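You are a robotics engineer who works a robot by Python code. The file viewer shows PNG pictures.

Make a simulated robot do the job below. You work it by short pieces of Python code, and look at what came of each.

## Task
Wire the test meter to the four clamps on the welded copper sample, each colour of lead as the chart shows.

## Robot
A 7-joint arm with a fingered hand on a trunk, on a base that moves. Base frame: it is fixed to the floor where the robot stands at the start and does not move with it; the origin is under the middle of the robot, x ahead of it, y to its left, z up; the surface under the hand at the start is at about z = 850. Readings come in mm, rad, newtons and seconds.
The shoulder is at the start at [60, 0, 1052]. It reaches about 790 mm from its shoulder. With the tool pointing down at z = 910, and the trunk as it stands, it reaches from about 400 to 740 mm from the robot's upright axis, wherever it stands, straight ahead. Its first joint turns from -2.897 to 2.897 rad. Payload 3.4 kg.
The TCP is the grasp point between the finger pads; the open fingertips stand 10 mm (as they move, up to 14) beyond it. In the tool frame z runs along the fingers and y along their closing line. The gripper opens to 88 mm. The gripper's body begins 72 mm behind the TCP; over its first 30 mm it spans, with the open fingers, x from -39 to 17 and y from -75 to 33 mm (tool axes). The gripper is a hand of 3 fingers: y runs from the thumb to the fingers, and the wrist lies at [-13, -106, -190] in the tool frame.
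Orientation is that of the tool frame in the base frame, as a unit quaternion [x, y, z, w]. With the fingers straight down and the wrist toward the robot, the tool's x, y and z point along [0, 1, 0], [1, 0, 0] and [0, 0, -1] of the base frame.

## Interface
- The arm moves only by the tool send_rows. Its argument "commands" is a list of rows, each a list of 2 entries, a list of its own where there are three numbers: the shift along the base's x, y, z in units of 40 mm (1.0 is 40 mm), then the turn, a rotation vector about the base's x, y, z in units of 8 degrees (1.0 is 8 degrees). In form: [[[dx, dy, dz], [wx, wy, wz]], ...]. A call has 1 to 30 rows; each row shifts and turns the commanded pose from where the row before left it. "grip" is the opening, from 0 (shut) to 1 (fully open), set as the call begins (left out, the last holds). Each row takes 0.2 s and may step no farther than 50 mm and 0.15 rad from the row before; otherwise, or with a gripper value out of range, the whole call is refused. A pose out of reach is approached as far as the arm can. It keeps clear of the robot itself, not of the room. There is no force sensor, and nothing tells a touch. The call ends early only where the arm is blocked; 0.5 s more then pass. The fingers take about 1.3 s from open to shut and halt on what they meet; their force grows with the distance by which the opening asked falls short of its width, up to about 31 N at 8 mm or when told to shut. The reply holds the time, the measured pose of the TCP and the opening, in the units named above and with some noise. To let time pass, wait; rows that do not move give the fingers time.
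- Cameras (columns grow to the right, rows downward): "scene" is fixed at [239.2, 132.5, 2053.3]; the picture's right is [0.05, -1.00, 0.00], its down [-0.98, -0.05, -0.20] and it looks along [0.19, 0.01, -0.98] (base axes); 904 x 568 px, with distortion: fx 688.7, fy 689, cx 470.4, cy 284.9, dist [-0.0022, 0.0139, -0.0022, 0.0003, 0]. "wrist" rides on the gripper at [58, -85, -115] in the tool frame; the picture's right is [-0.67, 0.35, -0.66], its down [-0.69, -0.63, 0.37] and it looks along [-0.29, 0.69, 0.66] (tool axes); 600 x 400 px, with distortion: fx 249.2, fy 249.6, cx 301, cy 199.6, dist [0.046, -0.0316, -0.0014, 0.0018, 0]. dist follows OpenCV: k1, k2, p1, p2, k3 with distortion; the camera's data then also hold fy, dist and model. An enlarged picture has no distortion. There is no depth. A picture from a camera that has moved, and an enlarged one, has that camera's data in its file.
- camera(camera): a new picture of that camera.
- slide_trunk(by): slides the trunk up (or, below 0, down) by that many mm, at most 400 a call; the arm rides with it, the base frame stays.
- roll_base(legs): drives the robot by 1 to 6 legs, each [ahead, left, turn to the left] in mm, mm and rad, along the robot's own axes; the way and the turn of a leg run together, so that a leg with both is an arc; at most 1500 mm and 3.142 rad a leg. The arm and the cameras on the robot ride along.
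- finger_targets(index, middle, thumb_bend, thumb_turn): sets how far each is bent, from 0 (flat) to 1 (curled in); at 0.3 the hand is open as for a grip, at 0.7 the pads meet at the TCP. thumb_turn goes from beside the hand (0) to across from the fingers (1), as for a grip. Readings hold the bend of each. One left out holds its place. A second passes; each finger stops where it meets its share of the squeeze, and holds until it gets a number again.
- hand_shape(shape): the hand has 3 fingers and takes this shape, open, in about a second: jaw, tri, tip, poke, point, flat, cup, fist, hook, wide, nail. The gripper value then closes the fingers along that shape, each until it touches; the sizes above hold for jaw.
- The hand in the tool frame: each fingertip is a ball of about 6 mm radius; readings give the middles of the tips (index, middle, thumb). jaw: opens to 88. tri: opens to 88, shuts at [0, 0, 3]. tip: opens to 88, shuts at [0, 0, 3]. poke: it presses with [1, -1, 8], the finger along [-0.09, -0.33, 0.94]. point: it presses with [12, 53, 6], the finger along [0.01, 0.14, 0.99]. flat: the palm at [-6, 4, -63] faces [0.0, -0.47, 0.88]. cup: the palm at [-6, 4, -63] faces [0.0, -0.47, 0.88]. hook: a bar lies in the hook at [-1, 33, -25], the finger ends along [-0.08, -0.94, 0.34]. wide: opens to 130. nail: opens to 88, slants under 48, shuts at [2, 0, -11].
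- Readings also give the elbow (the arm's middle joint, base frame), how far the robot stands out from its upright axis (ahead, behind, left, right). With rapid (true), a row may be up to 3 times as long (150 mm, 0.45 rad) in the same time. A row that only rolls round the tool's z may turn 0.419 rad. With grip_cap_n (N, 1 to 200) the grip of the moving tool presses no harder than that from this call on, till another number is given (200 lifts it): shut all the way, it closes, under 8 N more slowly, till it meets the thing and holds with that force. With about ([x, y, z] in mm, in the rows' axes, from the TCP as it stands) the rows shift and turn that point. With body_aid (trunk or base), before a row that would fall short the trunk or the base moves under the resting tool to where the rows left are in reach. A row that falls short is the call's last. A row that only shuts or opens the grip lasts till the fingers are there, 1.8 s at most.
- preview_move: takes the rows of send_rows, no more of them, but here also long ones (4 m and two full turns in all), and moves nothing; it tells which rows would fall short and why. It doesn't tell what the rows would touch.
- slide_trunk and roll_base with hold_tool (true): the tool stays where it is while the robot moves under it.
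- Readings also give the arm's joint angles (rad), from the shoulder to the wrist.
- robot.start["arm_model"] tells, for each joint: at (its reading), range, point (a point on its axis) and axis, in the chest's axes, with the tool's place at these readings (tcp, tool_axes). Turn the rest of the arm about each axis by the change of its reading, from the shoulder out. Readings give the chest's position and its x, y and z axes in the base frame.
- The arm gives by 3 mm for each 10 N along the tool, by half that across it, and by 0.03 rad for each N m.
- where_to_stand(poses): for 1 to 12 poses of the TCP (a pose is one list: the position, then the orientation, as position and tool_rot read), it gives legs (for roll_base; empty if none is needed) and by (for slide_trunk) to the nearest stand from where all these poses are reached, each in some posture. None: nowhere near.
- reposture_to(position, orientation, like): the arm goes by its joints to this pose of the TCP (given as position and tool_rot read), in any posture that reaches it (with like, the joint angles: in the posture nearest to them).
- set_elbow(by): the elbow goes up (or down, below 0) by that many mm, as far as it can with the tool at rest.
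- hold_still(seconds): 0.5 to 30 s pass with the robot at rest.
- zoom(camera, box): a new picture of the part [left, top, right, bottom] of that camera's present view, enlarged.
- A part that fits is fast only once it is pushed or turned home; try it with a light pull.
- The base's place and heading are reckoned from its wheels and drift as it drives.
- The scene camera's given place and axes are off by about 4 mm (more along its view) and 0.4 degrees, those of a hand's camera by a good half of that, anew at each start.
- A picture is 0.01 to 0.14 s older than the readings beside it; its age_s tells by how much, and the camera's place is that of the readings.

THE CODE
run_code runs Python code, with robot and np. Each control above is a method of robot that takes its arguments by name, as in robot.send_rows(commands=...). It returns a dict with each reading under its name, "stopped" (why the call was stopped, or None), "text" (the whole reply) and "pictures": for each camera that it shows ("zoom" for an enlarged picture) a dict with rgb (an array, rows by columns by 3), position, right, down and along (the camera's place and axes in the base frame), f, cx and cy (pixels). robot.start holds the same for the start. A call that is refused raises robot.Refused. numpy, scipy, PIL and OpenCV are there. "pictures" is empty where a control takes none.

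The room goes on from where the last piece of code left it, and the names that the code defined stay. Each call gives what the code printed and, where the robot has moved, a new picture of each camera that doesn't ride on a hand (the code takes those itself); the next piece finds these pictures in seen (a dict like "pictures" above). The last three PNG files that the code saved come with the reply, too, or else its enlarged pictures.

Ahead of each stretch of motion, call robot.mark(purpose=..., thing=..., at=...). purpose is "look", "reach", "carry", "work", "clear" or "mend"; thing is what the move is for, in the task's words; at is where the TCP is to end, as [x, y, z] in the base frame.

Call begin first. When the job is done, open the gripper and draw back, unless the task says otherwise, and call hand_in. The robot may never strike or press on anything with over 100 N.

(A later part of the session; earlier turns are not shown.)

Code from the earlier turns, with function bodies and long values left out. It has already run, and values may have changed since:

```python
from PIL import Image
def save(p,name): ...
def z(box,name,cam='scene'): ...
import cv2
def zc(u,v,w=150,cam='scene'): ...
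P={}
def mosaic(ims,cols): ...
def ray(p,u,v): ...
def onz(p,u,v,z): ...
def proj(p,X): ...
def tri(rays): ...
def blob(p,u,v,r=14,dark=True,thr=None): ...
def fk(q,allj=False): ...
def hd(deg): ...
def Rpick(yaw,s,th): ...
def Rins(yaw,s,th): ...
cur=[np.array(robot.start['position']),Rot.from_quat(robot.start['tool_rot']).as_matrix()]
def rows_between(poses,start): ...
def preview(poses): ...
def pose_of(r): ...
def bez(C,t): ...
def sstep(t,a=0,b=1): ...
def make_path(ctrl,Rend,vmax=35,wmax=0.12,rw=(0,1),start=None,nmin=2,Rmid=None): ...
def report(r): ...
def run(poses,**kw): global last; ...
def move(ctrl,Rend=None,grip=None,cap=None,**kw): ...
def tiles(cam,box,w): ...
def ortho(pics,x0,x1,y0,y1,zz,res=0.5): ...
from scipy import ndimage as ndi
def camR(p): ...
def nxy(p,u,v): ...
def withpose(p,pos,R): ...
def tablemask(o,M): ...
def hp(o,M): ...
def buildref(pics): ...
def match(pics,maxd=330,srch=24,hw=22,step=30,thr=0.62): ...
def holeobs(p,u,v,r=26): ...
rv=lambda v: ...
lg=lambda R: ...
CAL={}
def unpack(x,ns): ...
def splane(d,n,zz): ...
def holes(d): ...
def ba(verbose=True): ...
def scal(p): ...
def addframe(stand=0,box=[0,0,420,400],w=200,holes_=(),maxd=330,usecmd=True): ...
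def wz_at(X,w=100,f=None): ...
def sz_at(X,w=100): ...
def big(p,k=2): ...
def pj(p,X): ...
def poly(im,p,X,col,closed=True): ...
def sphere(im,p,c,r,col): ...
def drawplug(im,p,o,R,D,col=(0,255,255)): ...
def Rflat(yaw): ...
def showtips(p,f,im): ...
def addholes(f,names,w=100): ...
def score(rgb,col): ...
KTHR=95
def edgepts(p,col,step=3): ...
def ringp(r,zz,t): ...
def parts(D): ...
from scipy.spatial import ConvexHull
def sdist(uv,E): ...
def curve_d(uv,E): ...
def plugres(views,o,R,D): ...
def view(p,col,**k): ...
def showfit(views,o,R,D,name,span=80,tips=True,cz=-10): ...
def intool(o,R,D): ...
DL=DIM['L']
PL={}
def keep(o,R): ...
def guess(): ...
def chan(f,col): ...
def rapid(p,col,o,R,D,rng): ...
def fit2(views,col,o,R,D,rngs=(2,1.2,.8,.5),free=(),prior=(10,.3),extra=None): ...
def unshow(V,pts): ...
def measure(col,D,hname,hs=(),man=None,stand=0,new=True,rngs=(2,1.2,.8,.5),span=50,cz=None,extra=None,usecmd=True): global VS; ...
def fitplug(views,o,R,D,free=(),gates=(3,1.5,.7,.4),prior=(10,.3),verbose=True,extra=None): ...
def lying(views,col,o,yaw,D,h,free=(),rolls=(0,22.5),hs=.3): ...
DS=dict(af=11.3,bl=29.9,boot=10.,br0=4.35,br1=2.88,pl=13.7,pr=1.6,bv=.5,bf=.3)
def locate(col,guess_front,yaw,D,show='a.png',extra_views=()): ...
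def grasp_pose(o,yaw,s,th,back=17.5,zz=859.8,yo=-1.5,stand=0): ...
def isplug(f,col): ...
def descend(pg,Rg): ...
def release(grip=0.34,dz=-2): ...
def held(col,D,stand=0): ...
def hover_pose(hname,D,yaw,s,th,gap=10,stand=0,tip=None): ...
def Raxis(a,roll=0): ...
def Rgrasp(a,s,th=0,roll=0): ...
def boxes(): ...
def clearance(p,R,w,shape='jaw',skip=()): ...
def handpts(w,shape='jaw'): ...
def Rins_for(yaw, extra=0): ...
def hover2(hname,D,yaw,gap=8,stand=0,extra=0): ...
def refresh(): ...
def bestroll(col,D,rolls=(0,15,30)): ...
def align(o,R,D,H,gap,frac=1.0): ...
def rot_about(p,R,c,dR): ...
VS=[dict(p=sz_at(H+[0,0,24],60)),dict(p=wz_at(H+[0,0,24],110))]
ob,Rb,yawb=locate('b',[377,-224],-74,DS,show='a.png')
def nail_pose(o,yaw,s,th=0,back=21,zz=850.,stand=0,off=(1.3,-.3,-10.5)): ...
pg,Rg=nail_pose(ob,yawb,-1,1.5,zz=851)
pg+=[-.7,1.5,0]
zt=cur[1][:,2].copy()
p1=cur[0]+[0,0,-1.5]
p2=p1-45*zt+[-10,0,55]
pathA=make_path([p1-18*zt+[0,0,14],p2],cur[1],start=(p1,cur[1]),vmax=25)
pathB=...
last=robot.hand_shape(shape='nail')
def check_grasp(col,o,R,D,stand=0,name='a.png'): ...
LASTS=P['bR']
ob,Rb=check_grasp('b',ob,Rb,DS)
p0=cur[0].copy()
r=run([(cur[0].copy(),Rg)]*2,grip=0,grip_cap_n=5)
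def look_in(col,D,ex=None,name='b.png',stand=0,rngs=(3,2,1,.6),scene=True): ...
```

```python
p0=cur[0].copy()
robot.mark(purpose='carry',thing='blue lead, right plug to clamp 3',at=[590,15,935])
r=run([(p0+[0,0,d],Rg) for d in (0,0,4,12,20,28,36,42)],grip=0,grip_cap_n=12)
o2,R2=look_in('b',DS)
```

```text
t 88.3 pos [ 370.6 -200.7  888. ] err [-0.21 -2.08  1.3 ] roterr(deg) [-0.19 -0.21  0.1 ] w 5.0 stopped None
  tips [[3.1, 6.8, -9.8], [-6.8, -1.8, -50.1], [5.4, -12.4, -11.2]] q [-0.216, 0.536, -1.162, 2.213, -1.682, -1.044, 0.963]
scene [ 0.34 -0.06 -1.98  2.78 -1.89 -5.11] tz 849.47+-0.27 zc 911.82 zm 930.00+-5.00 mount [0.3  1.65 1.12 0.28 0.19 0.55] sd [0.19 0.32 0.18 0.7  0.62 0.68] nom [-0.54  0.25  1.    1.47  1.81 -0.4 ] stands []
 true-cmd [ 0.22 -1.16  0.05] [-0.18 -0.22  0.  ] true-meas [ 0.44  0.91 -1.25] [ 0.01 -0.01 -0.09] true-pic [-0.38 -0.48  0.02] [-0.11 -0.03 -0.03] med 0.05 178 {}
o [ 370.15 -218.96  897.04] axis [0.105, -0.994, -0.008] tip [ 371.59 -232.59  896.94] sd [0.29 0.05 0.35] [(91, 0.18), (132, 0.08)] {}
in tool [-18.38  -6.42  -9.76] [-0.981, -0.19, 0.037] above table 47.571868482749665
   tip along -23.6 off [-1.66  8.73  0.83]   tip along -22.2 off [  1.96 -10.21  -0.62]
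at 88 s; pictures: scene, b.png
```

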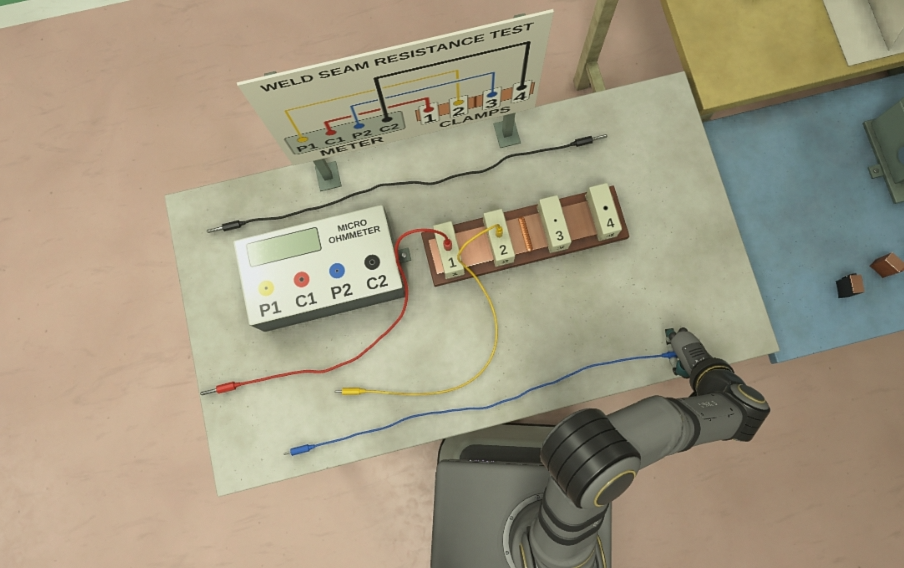

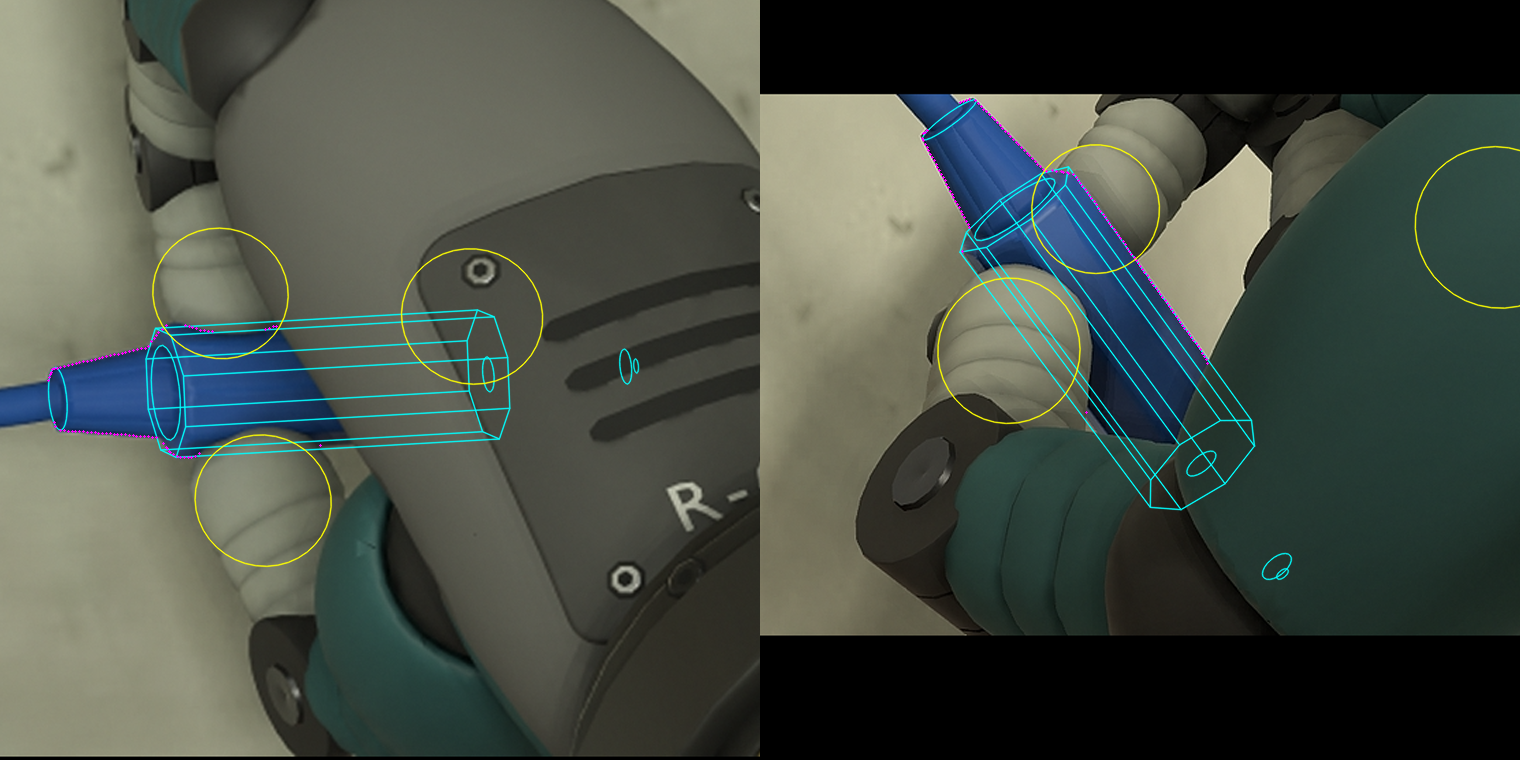

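```python
hov,Ri=hover2('c3',DS,66,gap=9);hov+=[-.8,1.6,0]
path=make_path([cur[0]+[20,20,70],[520,-50,1000],hov+[-10,-15,30],hov],Ri,rw=(0.05,0.92),vmax=30,wmax=0.13)
print(len(path),hov,[min(clearance(p,R_,10,'nail').values()) for p,R_ in path][-5:],clearance(hov-[0,0,23],Ri,10,'nail'))
pv=preview(path)
assert 'every row is in reach' in pv['text']
r=run(path)
o2,R2=measure('b',DS,'c3',rngs=(4,3,2,1.2,.8,.5),span=60,cz=-14)
```

```text
17 [594.08  16.18 953.41] [(61.8, 'thb0.8'), (52.7, 'thb1.0'), (43.1, 'body0.4'), (28.4, 'body0.6'), (21.5, 'body0.6')] {'c1': (151.3, 'thb1.0'), 'c2': (62.2, 'thb1.0'), 'c3': (0.4, 'thb3.0'), 'c4': (3.6, 'body0.4'), 'cu': (39.5, 'body0.6'), 'base': (38.1, 'body1.4'), 'meter': (257.0, 'thb1.0'), 'table': (12.9, 'body3.0')}
every row is in reach
fingertips at the last pose, as now bent (base frame): [[596.0, 3.0, 958.0], [574.0, -31.0, 949.0], [578.0, 10.0, 958.0]]
t 92.2 pos [594.7  15.1 953.7] err [ 0.62 -1.08  0.29] roterr(deg) [-0.26  0.02  0.12] w 5.3 stopped None
  tips [[3.1, 6.8, -9.8], [-6.8, -1.8, -50.1], [1.1, -11.9, -10.6]] q [-0.021, 0.908, -0.377, 1.841, -0.667, -1.513, 1.887]
scene [ 0.36  0.   -1.85  2.74 -1.85 -5.14] tz 849.41+-0.26 zc 911.76 zm 930.00+-5.00 mount [0.29 1.63 1.17 0.32 0.14 0.54] sd [0.19 0.32 0.18 0.69 0.61 0.67] nom [-0.55  0.23  1.02  1.53  1.77 -0.42] stands []
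 true-cmd [0.3  0.14 0.14] [-0.27 -0.    0.13] true-meas [-0.32  1.22 -0.14] [-0.01 -0.03  0.01] true-pic [ 0.34 -0.33  0.95] [0.   0.02 0.01] med 0.06 284 {}
o [595.66   5.77 935.05] axis [0.299, -0.098, -0.949] tip [599.76   4.43 922.04] sd [0.15 0.11 0.09] [(83, 0.13), (166, 0.1)] {}
TIP-HOLE [11.67 -1.73 10.28] front-hole [ 7.57 -0.39 23.28] in tool [-19.57   1.72  -8.36] [-0.99, 0.125, 0.071]
   tip along -21.9 off [1.   7.82 0.11]   tip along -16.0 off [ -3.1   -1.51 -40.61]   tip along -22.3 off [ -1.41 -10.83  -0.66]
at 92 s; pictures: scene, b.png
```

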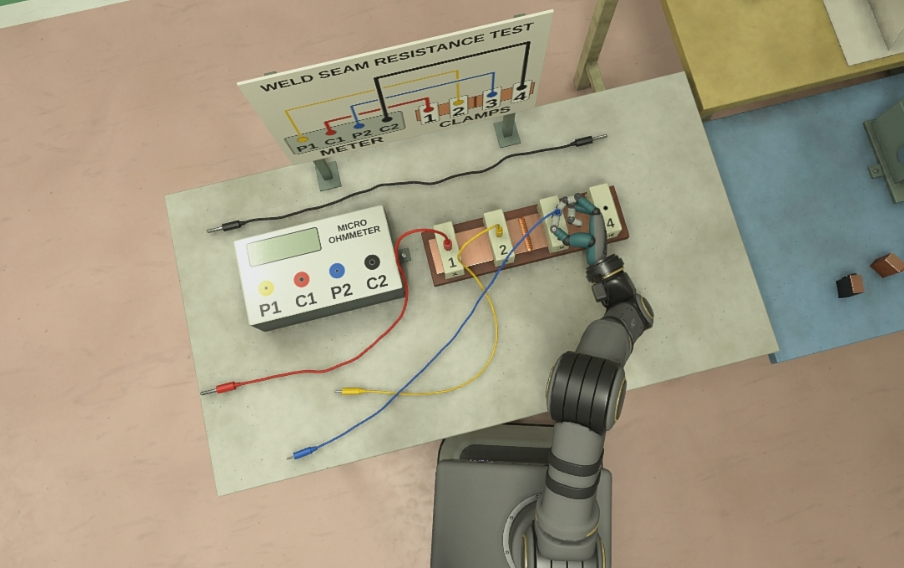

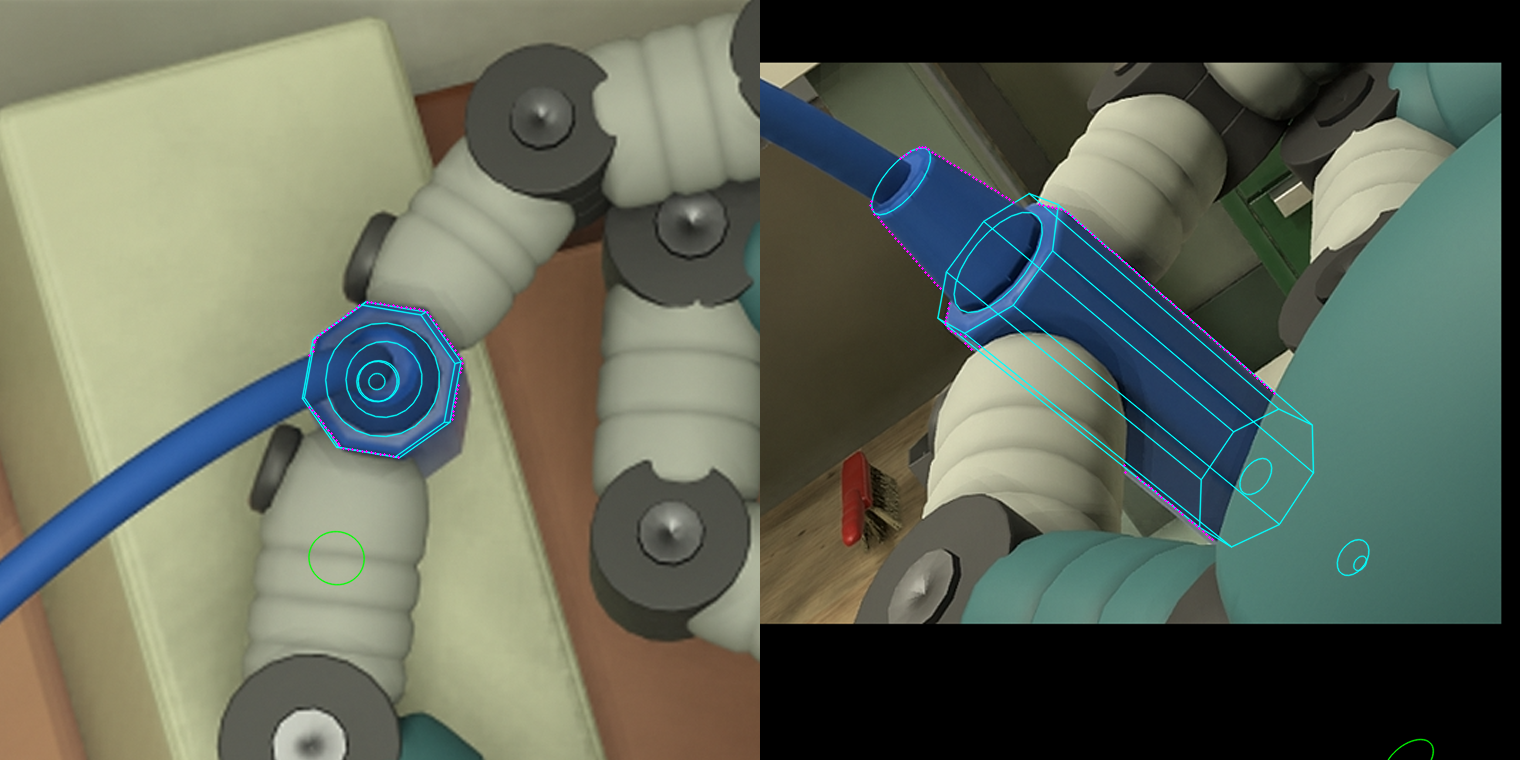

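```python
def isplug(f,col):
    r,g,b=f[...,0]+3,f[...,1]+3,f[...,2]+3
    if col=='r': return (r>1.55*g)&(g<1.45*b)
    if col=='y': return (r>2.2*b)&(g>1.85*b)&(r>g*1.0)
    if col=='b': return (b>1.12*r)&(b>1.08*g)
    if col=='k': return np.maximum(np.maximum(r,g),b)<KTHR
o2,R2=measure('b',DS,'c3',new=False,man=[dict(body=[(468,400),(463,452),(425,474)]),{}],rngs=(2,1.2,.8,.5),span=60,cz=-14)
pn,Rn=align(o2,R2,DS,CAL['H']['c3'],4.5)
print(clearance(pn-[0,0,19],Rn,10,'nail'))
r=move([pn+[0,0,3],pn],Rn,vmax=8,wmax=.09,nmin=3)
o2,R2=measure('b',DS,'c3',rngs=(4,3,2,1.2,.8,.5),span=60,cz=-14)
```

```text
o [595.33   5.96 936.25] axis [0.365, -0.057, -0.929] tip [600.32   5.18 923.52] sd [0.08 0.06 0.08] [(37, 0.22), (3, 0.22), (153, 0.08)] {}
TIP-HOLE [12.23 -0.98 11.76] front-hole [ 7.23 -0.2  24.49] in tool [-18.31   1.57  -8.37] [-0.976, 0.172, 0.134]
   tip along -20.2 off [1.71 8.7  1.27]   tip along -17.4 off [ -5.47  -0.38 -39.41]   tip along -21.6 off [-1.63 -9.76  0.65]
tip-hole [12.23 -0.98 11.76] lean 21.7 shift [-0.75 -0.82 -6.57]
{'c1': (153.0, 'thb1.0'), 'c2': (65.1, 'thb1.0'), 'c3': (0.7, 'mid1.4'), 'c4': (1.6, 'mid3.0'), 'cu': (37.2, 'mid2.0'), 'base': (43.2, 'mid2.0'), 'meter': (257.8, 'thb1.0'), 'table': (56.0, 'body2.0')}
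t 94.0 pos [594.3  13.4 947.6] err [ 0.97 -1.96  0.76] roterr(deg) [-0.31 -0.18  0.23] w 5.3 stopped None
  tips [[3.1, 6.8, -9.8], [-6.8, -1.8, -50.1], [1.1, -11.9, -10.6]] q [-0.073, 0.771, -0.449, 1.89, -0.885, -1.227, 2.244]
scene [ 0.54 -0.14 -1.93  2.84 -1.74 -5.15] tz 849.46+-0.25 zc 911.80 zm 930.00+-5.00 mount [0.28 1.68 1.15 0.36 0.11 0.55] sd [0.18 0.31 0.18 0.68 0.6  0.65] nom [-0.58  0.27  1.02  1.54  1.74 -0.37] stands []
 true-cmd [ 0.66 -1.34 -0.39] [-0.23 -0.12  0.27] true-meas [-0.3   0.62 -1.15] [0.08 0.06 0.05] true-pic [-0.88  0.21  0.87] [-0.07 -0.12  0.07] med 0.05 480 {}
o [586.19   3.26 928.01] axis [-0.151, -0.092, -0.984] tip [584.12   2.   914.53] sd [0.11 0.05 0.06] [(109, 0.06), (170, 0.04)] {}
TIP-HOLE [-3.97 -4.14  2.73] front-hole [-1.9  -2.88 16.21] in tool [-20.25   0.27 -10.32] [-0.998, 0.067, -0.01]
   tip along -22.9 off [0.54 8.06 0.29]   tip along -13.2 off [  0.31  -1.19 -39.91]   tip along -22.1 off [ -0.71 -10.69  -0.5 ]
at 94 s; pictures: scene, b.png
```

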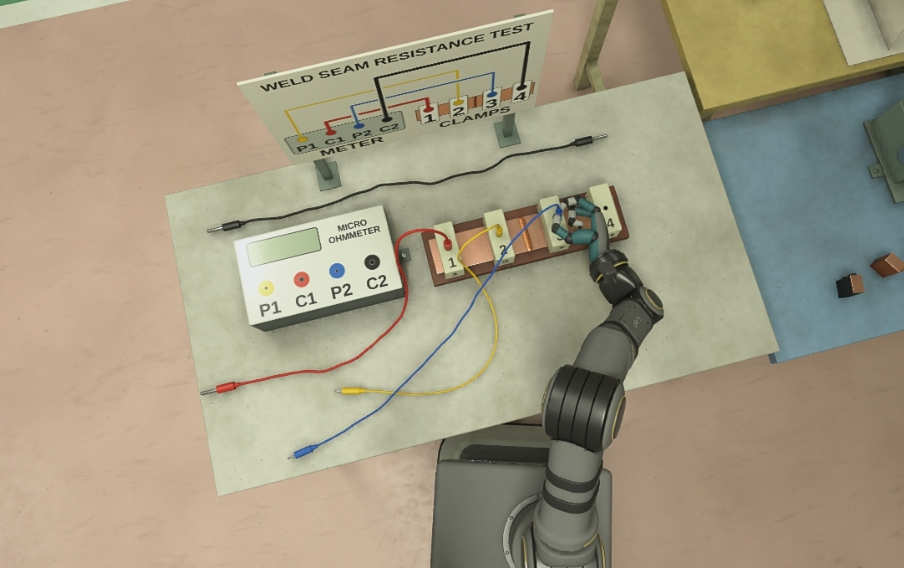

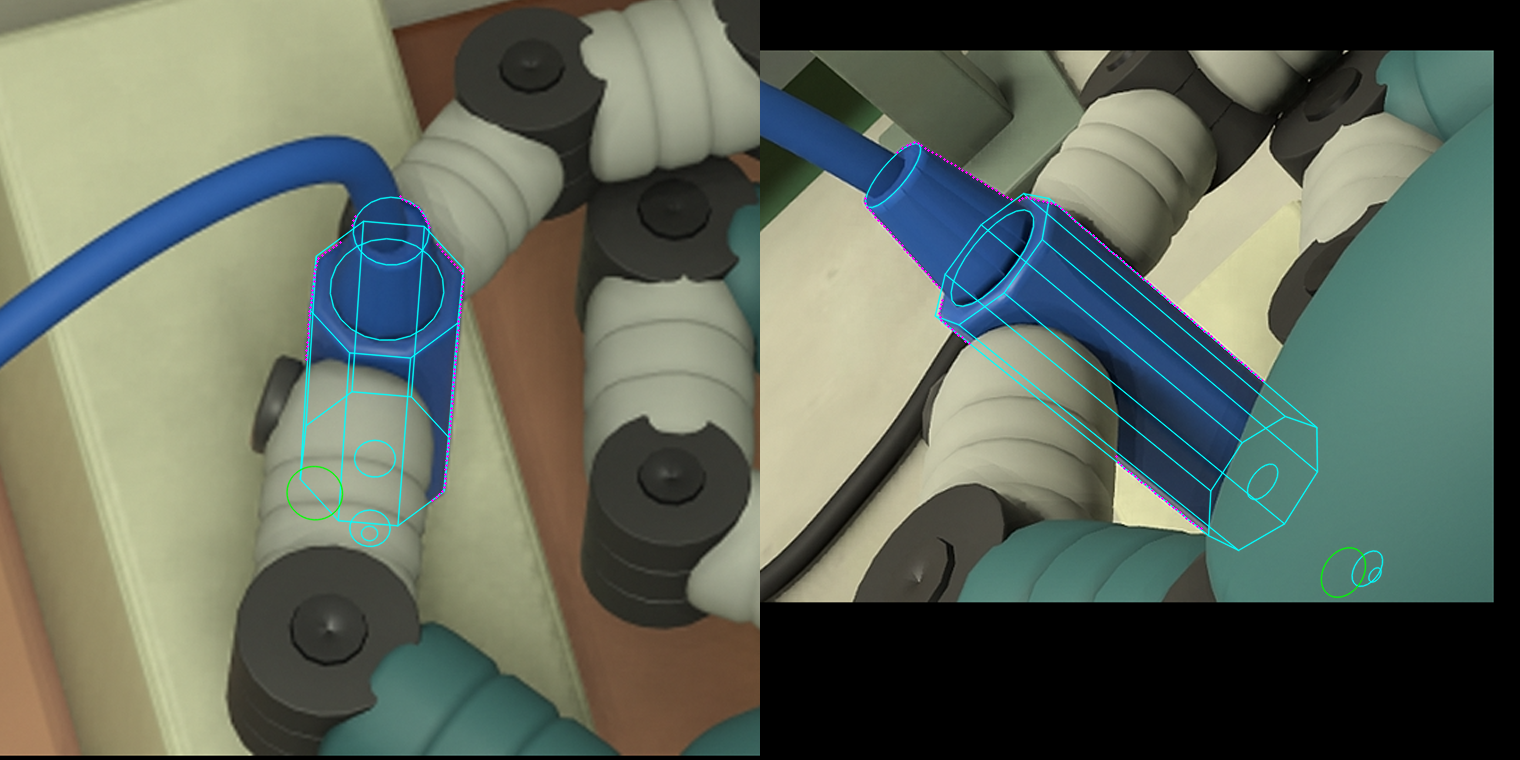

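```python
pn,Rn=align(o2,R2,DS,CAL['H']['c3'],2.8)
print(clearance(pn-[0,0,17],Rn,10,'nail'))
r=move([pn+[0,0,1.5],pn],Rn,vmax=8,wmax=.07,nmin=3)
o2,R2=measure('b',DS,'c3',rngs=(3,2,1.2,.8,.5),span=60,cz=-14)
```

```text
tip-hole [-3.97 -4.14  2.73] lean 10.2 shift [-1.05  1.07  2.17]
{'c1': (151.7, 'thb1.0'), 'c2': (63.7, 'thb1.0'), 'c3': (1.7, 'mid1.6'), 'c4': (2.2, 'mid3.0'), 'cu': (37.0, 'mid3.0'), 'base': (40.5, 'body0.6'), 'meter': (256.6, 'thb1.0'), 'table': (32.4, 'body3.0')}
t 95.5 pos [593.8  14.5 948.1] err [ 1.52 -1.93 -0.91] roterr(deg) [-0.22  0.22  0.29] w 5.3 stopped None
  tips [[3.1, 6.8, -9.8], [-6.8, -1.8, -50.1], [1.1, -11.9, -10.6]] q [-0.012, 0.864, -0.375, 1.862, -0.764, -1.403, 2.149]
scene [ 0.7  -0.21 -2.2   2.88 -1.68 -5.18] tz 849.53+-0.24 zc 911.86 zm 930.00+-5.00 mount [0.31 1.74 1.12 0.32 0.1  0.63] sd [0.18 0.3  0.17 0.68 0.59 0.64] nom [-0.6   0.27  1.01  1.5   1.76 -0.29] stands []
 true-cmd [ 0.84 -1.67 -0.5 ] [-0.12  0.24  0.18] true-meas [-0.68  0.26  0.41] [ 0.1   0.02 -0.11] true-pic [0.13 0.02 0.79] [-0.1   0.    0.02] med 0.06 415 {}
o [586.66   4.99 928.05] axis [-0.104, -0.052, -0.993] tip [585.24   4.28 914.45] sd [0.22 0.13 0.07] [(46, 0.16), (168, 0.07)] {}
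TIP-HOLE [-2.84 -1.87  2.59] front-hole [-1.42 -1.15 16.2 ] in tool [-20.46  -0.75 -11.69] [-0.995, -0.002, -0.097]
   tip along -23.7 off [ 0.02  7.49 -0.41]   tip along -9.9 off [  3.85  -1.08 -39.37]   tip along -21.5 off [  0.13 -11.21  -1.01]
at 96 s; pictures: scene, b.png
```

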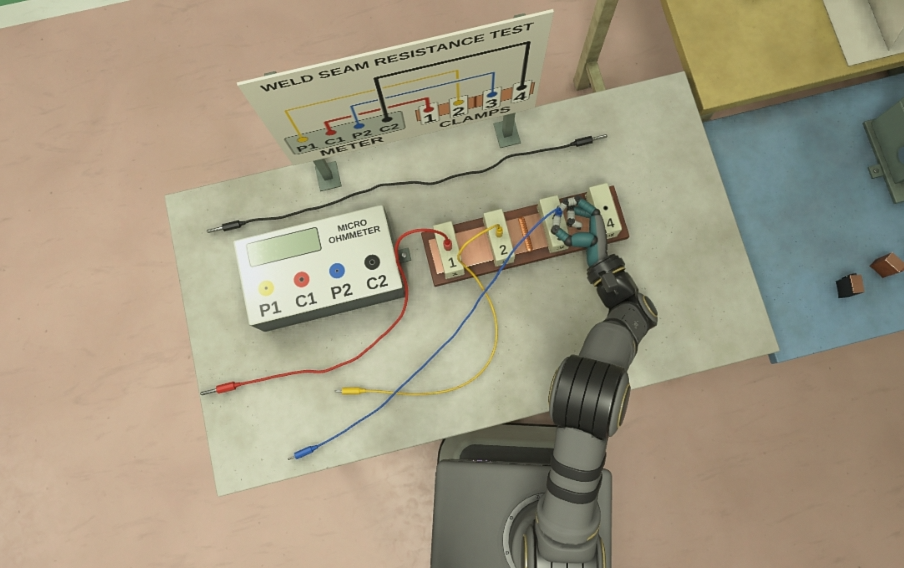

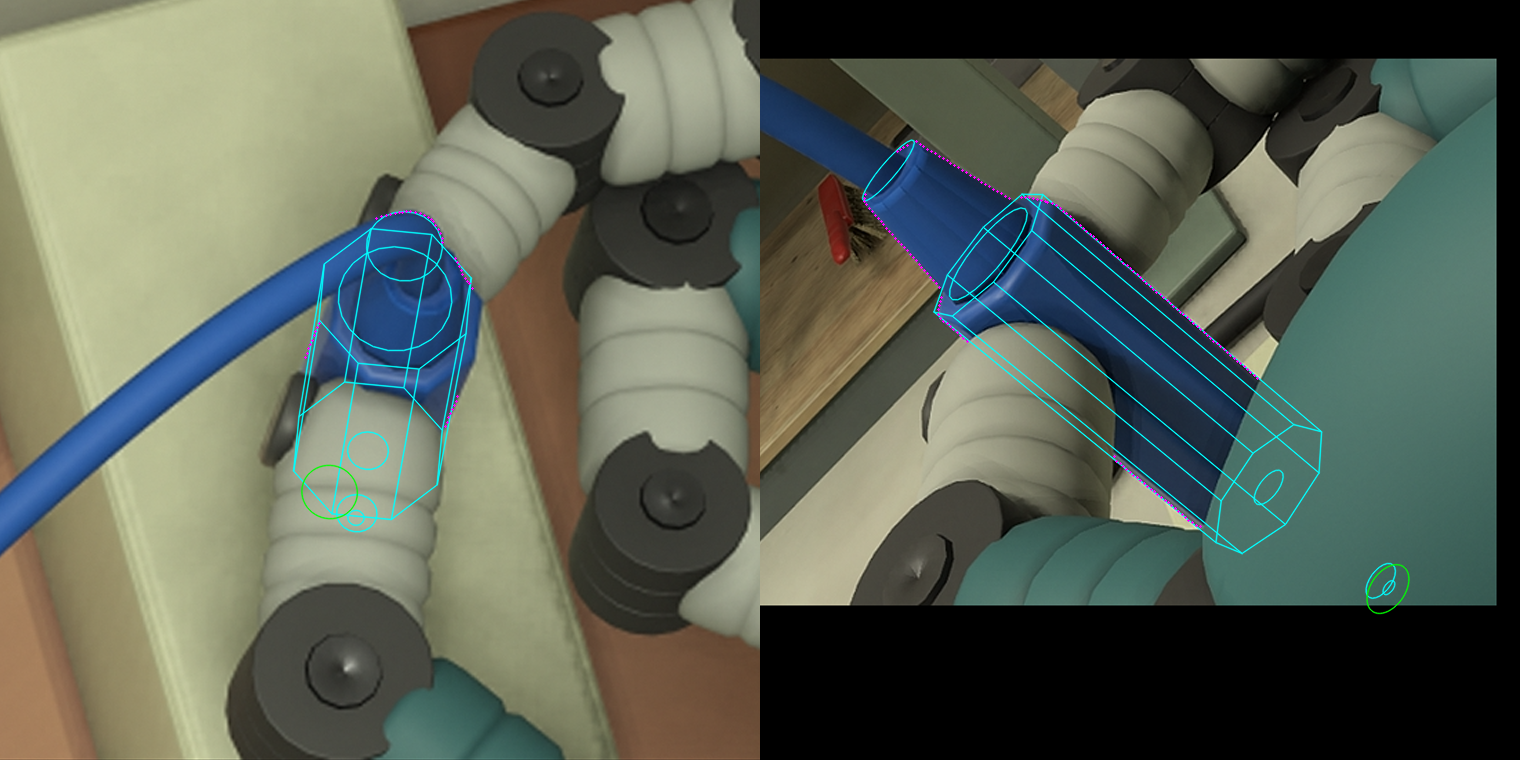

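```python
def rapid(p,col,o,R,D,rng):
    sc=((o-p['position'])@p['along'])/p['f'];uv=[pj(p,o+b@R.T) for b in parts(D)[:2]];E=[];Nn=[]
    vd=o-p['position'];vd/=np.linalg.norm(vd);endon=abs(vd@R[:,2])>.75
    for i in (0,1):
        hv=ConvexHull(uv[i]).vertices;h=uv[i][hv]
        for a,b,ia,ib in zip(h,np.roll(h,-1,0),hv,np.roll(hv,-1)):
            if i==1 and endon and ia>=24 and ib>=24: continue
            L=np.linalg.norm(b-a);n=int(L*sc/0.35+.5)
            if n<1: continue
            pts=a+(b-a)*((np.arange(n)+.5)/n)[:,None];nn=np.array([b[1]-a[1],a[0]-b[0]])/L
            pts=pts[sdist(uv[1-i],pts)*sc>.3];E+=list(pts);Nn+=[nn]*len(pts)
    E=np.array(E);Nn=np.array(Nn);st=0.04/sc
    ts=np.arange(-(rng+.8)/sc,(rng+.4)/sc,st);XY=E[:,None]+ts[None,:,None]*Nn[:,None]
    if p.get('_c',(None,))[0]!=col:
        f=cv2.GaussianBlur(p['rgb'].astype(np.float32),(0,0),0.7);gy,gx=np.gradient(cv2.GaussianBlur(chan(f,col),(0,0),max(1.2,.18/sc)));p['_c']=(col,f,gx,gy)
    _,f,gx,gy=p['_c']
    pr=cv2.remap(f,XY[...,0].astype(np.float32),XY[...,1].astype(np.float32),cv2.INTER_LINEAR,borderMode=cv2.BORDER_REPLICATE)
    c=ndi.gaussian_filter1d(chan(pr,col),2,axis=1);ip=isplug(pr,col).astype(float)
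    k=6;g=-np.gradient(c,axis=1);n=len(ts);J=np.arange(20,n-10);cs=np.c_[np.zeros(len(E)),np.cumsum(ip,1)]
    xi=np.clip(np.round(XY[:,J,0]).astype(int),0,f.shape[1]-1);yi=np.clip(np.round(XY[:,J,1]).astype(int),0,f.shape[0]-1)
    G=np.stack([gx[yi,xi],gy[yi,xi]],-1);cosang=-(G*Nn[:,None]).sum(-1)/(np.linalg.norm(G,axis=-1)+1e-6)
    ok=(g[:,J]>=g[:,J-1])&(g[:,J]>g[:,J+1])&(c[:,J-k]-c[:,J+k]>12)&((cs[:,J-6]-cs[:,J-18])/12>.6)&((cs[:,J+10]-cs[:,J+4])/6<.35)&(cosang>.93)
    S_=np.where(ok,g[:,J],-1);out=[]
    for i in np.nonzero(ok.any(1))[0]:
        b=J[S_[i].argmax()];w=np.clip(g[i,b-5:b+6],0,None)**2;out.append(E[i]+Nn[i]*(w*ts[b-5:b+6]).sum()/w.sum())
    return np.array(out).reshape(-1,2)
def fit1(views,col,o,R,D,rngs,extra=None):
    for g in rngs:
        for V in views: V['E']=V['E0']=rapid(V['p'],col,o,R,D,g)
        o,R,_=fitplug(views,o,R,D,gates=(g,),verbose=False,extra=extra,prior=(3,.1))
    return o,R
def fitscore(views,col,o,R,D):
    s=0
    for V in views:
        E=rapid(V['p'],col,o,R,D,.5)
        if len(E): e=plugres([dict(p=V['p'],E=E)],o,R,D)[0][0];s+=np.exp(-(e/.15)**2).sum()*V.get('sw',1)
    return s
def multifit(views,col,o,R,D,n=10,ang=5,pos=1.,extra=None,c=-20):
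    rs=np.random.RandomState(0);res=[]
    for i in range(n):
        if i<2: oo,RR=o,R;rg=((.8,.6,.5),(3,2,1,.6,.5))[i]
        else:
            base=max(res,key=lambda t:t[0])[1:] if i%2 else (o,R)
            RR=rv(rs.randn(3)*np.radians(ang)/(2 if i%2 else 1))@base[1]@rv([0,0,rs.uniform(-.4,.4)]);oo=base[0]+c*base[1][:,2]-c*RR[:,2]+rs.randn(3)*pos;rg=(3,2,1,.6,.5)
        oo,RR=fit1(views,col,oo,RR,D,rg,extra);res.append((fitscore(views,col,oo,RR,D),oo,RR))
    res.sort(key=lambda t:-t[0]);print('scores',[round(t[0]) for t in res[:6]],'tip spread',[round(float(np.linalg.norm(t[1]+t[2][:,2]*D['pl']-res[0][1]-res[0][2][:,2]*D['pl'])),1) for t in res[1:6]])
    return fit2(views,col,res[0][1],res[0][2],D,rngs=(.5,),extra=extra)[:2]
def measure(col,D,hname,hs=(),man=None,stand=0,new=True,span=60,cz=None,extra=None,usecmd=True,n=8,ang=4):
    global VS
    s=np.sign(PL['R'][0,2])
    if new:
        f=addframe(stand=stand,box=[0,0,600,400],maxd=450,usecmd=usecmd)
        if hs: Image.fromarray(mosaic(addholes(f,hs),2)).save('c.png')
        ba(1)
        o,R=guess();c=o-R[:,2]*(17 if s<0 else 5)
        VS=[dict(p=sz_at(o-R[:,2]*20,60),sw=1.5),dict(p=wz_at(c,120 if s<0 else 220))]
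    o,R=guess()
    if man:
        for V,m in zip(VS,man): V['man']={k:unshow(V,v) for k,v in m.items()}
    for V in VS: V['hole']=(CAL['H'][hname],D['pr']+.62)
    o,R=multifit(VS,col,o,R,D,n=n,ang=ang,extra=extra);showfit(VS,o,R,D,'b.png',span=span,tips=False,cz=cz if cz is not None else (-14 if s<0 else -8))
    keep(o,R);H=CAL['H'][hname]
    print('TIP-HOLE',o+R[:,2]*D['pl']-H,'front-hole',o-H,'in tool',PL['o'],np.round(PL['R'][:,2],3).tolist())
    for t in last['fingertips'][::(2 if last['shape']=='nail' else 1)]:
        d=np.array(t)-PL['o'];s=d@PL['R'][:,2];print('   tip along %.1f'%s,'off',d-s*PL['R'][:,2],end='')
    print()
    return o,R
PL['o']=np.array([-20.25,0.27,-10.32]);Rt=PL['R'];at=np.array([-.998,.067,-.01]);PL['R']=rv(np.cross(Rt[:,2],at))@Rt
VS[0]['sw']=1.5
import time;t0=time.time()
o2,R2=measure('b',DS,'c3',new=False);print(time.time()-t0)
```

```text
scores [230, 230, 230, 230, 174, 174] tip spread [0.0, 0.0, 0.0, 0.8, 0.8]
o [588.01   5.82 928.31] axis [-0.008, 0.005, -1.0] tip [587.9    5.88 914.61] sd [0.19 0.11 0.06] [(52, 0.03), (164, 0.04)] {}
TIP-HOLE [-0.18 -0.26  2.75] front-hole [-0.07 -0.32 16.45] in tool [-20.15   0.17 -10.41] [-0.998, 0.064, -0.009]
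   tip along -22.8 off [0.52 8.1  0.41]   tip along -22.0 off [ -0.68 -10.65  -0.38]
5.463340520858765
at 96 s; pictures: b.png
```

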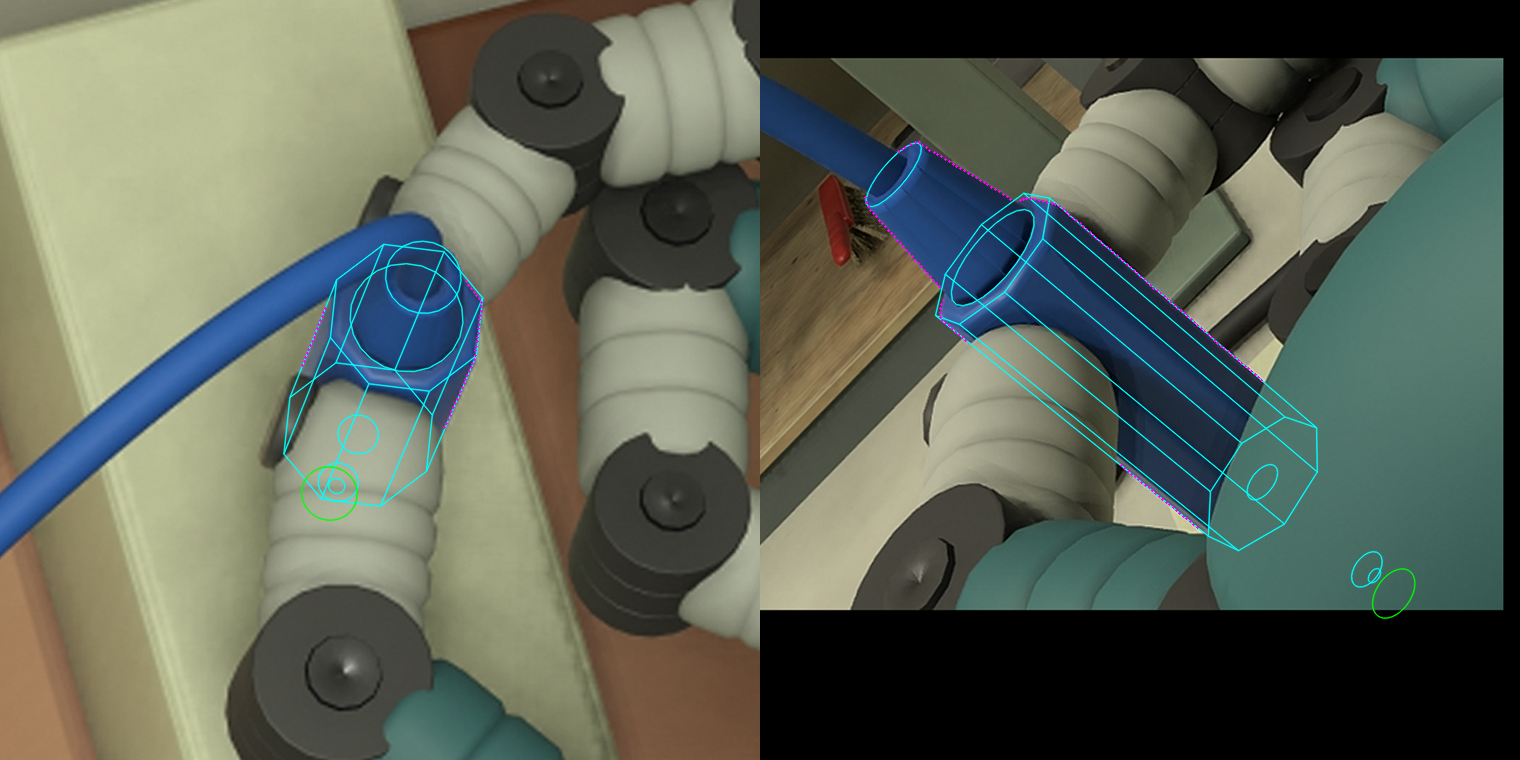

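```python
def start_in(col,D,hname,o,R,depth=5,stand=0,frac=0):
    pn,Rn=align(o,R,D,CAL['H'][hname],1.0,frac=frac)
    rows=[(pn+[0,0,.3],Rn),(pn-[0,0,.8],Rn)]+[(pn-[0,0,1+depth*t],Rn) for t in (.35,.75,1)]
    run(rows);return measure(col,D,hname,usecmd=False,stand=stand,n=4)
def push(col,D,hname,o,R,over=3.0,stand=0,**kw):
    H=CAL['H'][hname];d=o[2]-H[2]+.4+over;p0=cur[0].copy();n=max(4,int(d/4.5)+2)
    w=np.ones(n);w[0]=.5;w[-1]=.3;w[-2]=.7
    run([(p0-[0,0,d*t],cur[1]) for t in np.cumsum(w)/w.sum()],**kw);return measure(col,D,hname,usecmd=False,stand=stand,n=4)
robot.mark(purpose='work',thing='blue plug into clamp 3',at=list(map(float,cur[0]-[0,0,18])))
o2,R2=start_in('b',DS,'c3',o2,R2)
if (o2+R2[:,2]*DS['pl']-CAL['H']['c3'])[2]<-3.5: o2,R2=push('b',DS,'c3',o2,R2,over=3)
```

```text
tip-hole [-0.18 -0.26  2.75] lean 0.5 shift [ 0.19  0.26 -1.75]
t 96.9 pos [593.1  14.6 942.5] err [ 0.62 -2.09  1.24] roterr(deg) [-0.22  0.22  0.29] w 5.4 stopped None
  tips [[3.1, 6.8, -9.8], [-6.8, -1.8, -50.1], [2.2, -11.9, -11.0]] q [-0.007, 0.887, -0.368, 1.854, -0.757, -1.41, 2.138]
scene [ 0.63 -0.21 -2.08  2.88 -1.71 -5.18] tz 849.50+-0.24 zc 911.83 zm 930.00+-5.00 mount [0.28 1.72 1.13 0.27 0.13 0.63] sd [0.18 0.3  0.17 0.67 0.59 0.63] nom [-0.61  0.28  1.    1.43  1.76 -0.31] stands []
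 true-cmd [ 0.73 -1.58  0.34] [-0.14  0.2   0.18] true-meas [ 0.11  0.5  -0.9 ] [ 0.09 -0.02 -0.12] true-pic [-0.12  1.09  0.29] [0.06 0.06 0.05] med 0.05 427 {}
scores [229, 229, 167, 118] tip spread [0.0, 1.0, 5.7]
o [588.1    6.11 921.99] axis [-0.0, 0.005, -1.0] tip [588.09   6.18 908.29] sd [0.2  0.12 0.06] [(49, 0.02), (167, 0.04)] {}
TIP-HOLE [ 0.01  0.05 -3.54] front-hole [ 0.01 -0.02 10.16] in tool [-19.56   0.13 -10.45] [-0.997, 0.071, -0.005]
   tip along -22.1 off [0.58 8.24 0.53]   tip along -22.6 off [ -0.74 -10.43  -0.67]
t 98.3 pos [593.8  14.  930.4] err [ 1.32 -2.69  2.7 ] roterr(deg) [-0.11 -0.09  0.22] w 5.3 stopped None
  tips [[3.9, 7.3, -9.9], [-6.8, -1.8, -50.1], [3.8, -13.0, -10.8]] q [0.002, 0.923, -0.356, 1.834, -0.744, -1.424, 2.117]
scene [ 0.57 -0.27 -1.7   2.98 -1.66 -5.17] tz 849.39+-0.23 zc 911.74 zm 930.00+-5.00 mount [0.26 1.65 1.18 0.27 0.1  0.61] sd [0.18 0.3  0.17 0.67 0.58 0.62] nom [-0.63  0.28  0.99  1.43  1.69 -0.34] stands []
 true-cmd [ 0.93 -1.46  2.92] [-0.23 -0.15  0.21] true-meas [-0.39  1.22  0.22] [-0.12 -0.06 -0.01] true-pic [0.01 1.19 1.14] [ 0.05 -0.01 -0.02] med 0.05 425 {}
scores [226, 226, 180, 115] tip spread [0.0, 0.7, 6.9]
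o [588.32   6.15 912.12] axis [-0.003, -0.003, -1.0] tip [588.28   6.11 898.42] sd [0.21 0.12 0.06] [(52, 0.06), (170, 0.05)] {}
TIP-HOLE [  0.17  -0.02 -13.32] front-hole [0.2  0.02 0.38] in tool [-18.43  -0.03 -10.52] [-0.998, 0.066, -0.014]
   tip along -21.8 off [0.57 8.76 0.3 ]   tip along -23.0 off [ -0.75 -11.46  -0.61]
at 98 s; pictures: scene, b.png
```

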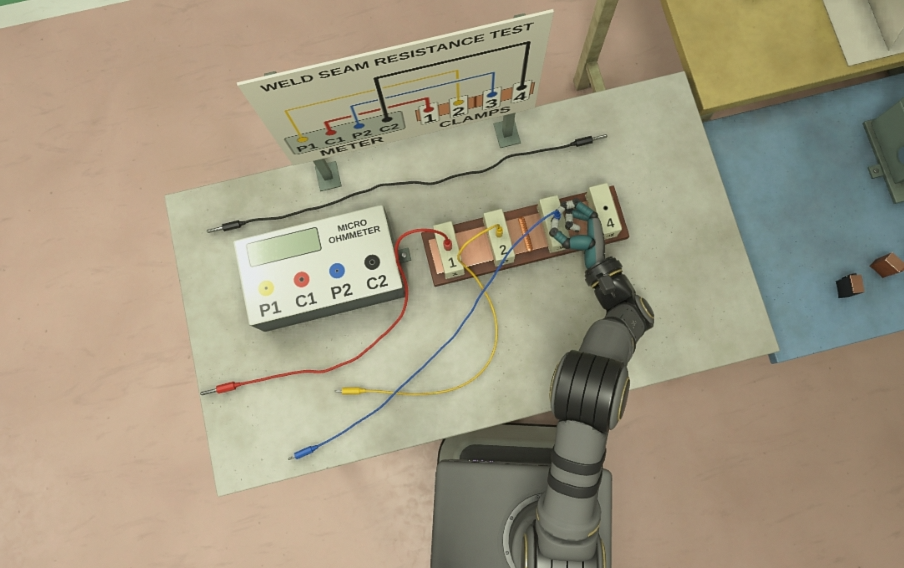

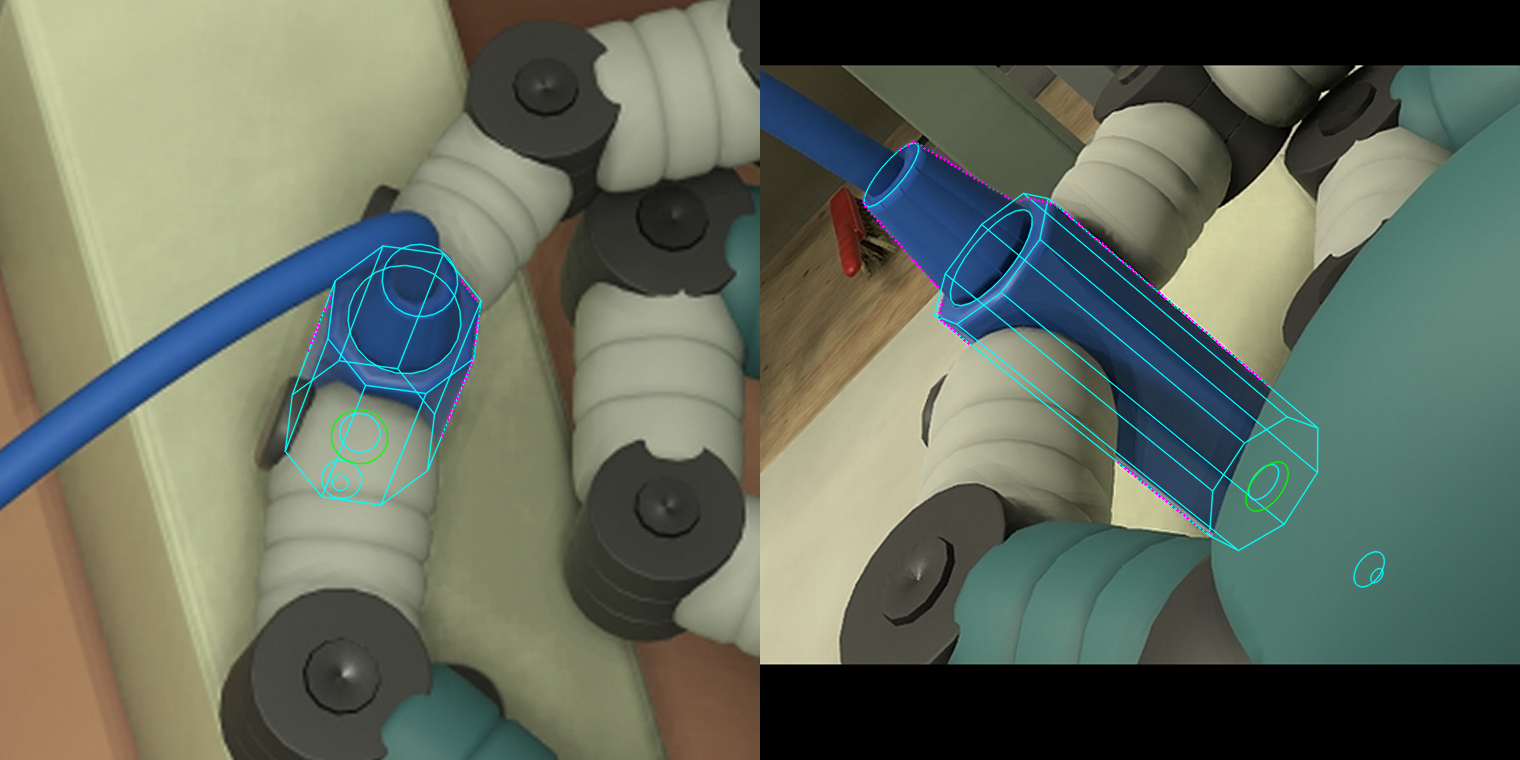

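```python
def seat_pull(col,D,hname,extra=2.3,up=6.5,stand=0):
    p0=cur[0].copy()
    run([(p0+[0,0,d],cur[1]) for d in (-extra*.7,-extra,-extra,up*.3,up*.8,up)])
    return measure(col,D,hname,usecmd=False,stand=stand,n=4)
o2,R2=seat_pull('b',DS,'c3',2.5,6.3)
KTHR=95
ok_,Rk,yawk=locate('k',[761.5,-62],-72.6,DL,show='a.png')
print(CAL['H'])
```

```text
t 99.8 pos [592.4  15.2 932.7] err [-0.08 -1.49 -1.3 ] roterr(deg) [-0.29  0.18  0.23] w 5.3 stopped None
  tips [[2.9, 6.9, -10.0], [-6.8, -1.8, -50.1], [2.0, -11.9, -11.0]] q [0.003, 0.915, -0.356, 1.84, -0.752, -1.419, 2.122]
scene [ 0.69 -0.27 -1.88  2.95 -1.62 -5.2 ] tz 849.43+-0.23 zc 911.77 zm 930.00+-5.00 mount [0.25 1.7  1.18 0.26 0.1  0.65] sd [0.18 0.3  0.17 0.66 0.58 0.62] nom [-0.65  0.28  0.99  1.44  1.7  -0.33] stands []
 true-cmd [ 0.67 -1.64 -2.27] [-0.22  0.18  0.26] true-meas [ 0.74 -0.15 -0.97] [0.08 0.   0.03] true-pic [ 0.47 -0.01  0.69] [-0.    0.04 -0.  ] med 0.07 435 {}
scores [213, 213, 167, 107] tip spread [0.0, 0.8, 8.0]
o [588.23   6.07 911.17] axis [0.0, -0.001, -1.0] tip [588.23   6.06 897.47] sd [0.22 0.13 0.06] [(49, 0.08), (163, 0.04)] {}
TIP-HOLE [  0.12  -0.06 -14.3 ] front-hole [ 0.12 -0.05 -0.6 ] in tool [-20.5    0.34 -10.35] [-0.997, 0.073, -0.009]
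   tip along -22.9 off [0.6  8.22 0.13]   tip along -23.3 off [ -0.76 -10.54  -0.87]
o [763.01 -62.85 857.42] axis [0.29, -0.957, 0.002] tip [771.68 -91.46 857.48] sd [0.19 0.1  0.4 ] [(155, 0.04)] {}
o [763.   -62.85 857.42] axis [0.29, -0.957, 0.002] tip [771.66 -91.47 857.47] sd [0.19 0.1  0.4 ] [(156, 0.04)] {}
{'P1': array([442.8 , 485.11, 930.  ]), 'C1': array([460.38, 427.55, 930.  ]), 'P2': array([478.03, 369.84, 930.  ]), 'C2': array([495.68, 312.37, 930.  ]), 'c1': array([532.59, 187.54, 911.77]), 'c2': array([558.89, 101.57, 911.77]), 'c3': array([588.11,   6.12, 911.77]), 'c4': array([614.36, -79.81, 911.77])}
at 100 s; pictures: scene, b.png, a.png
```

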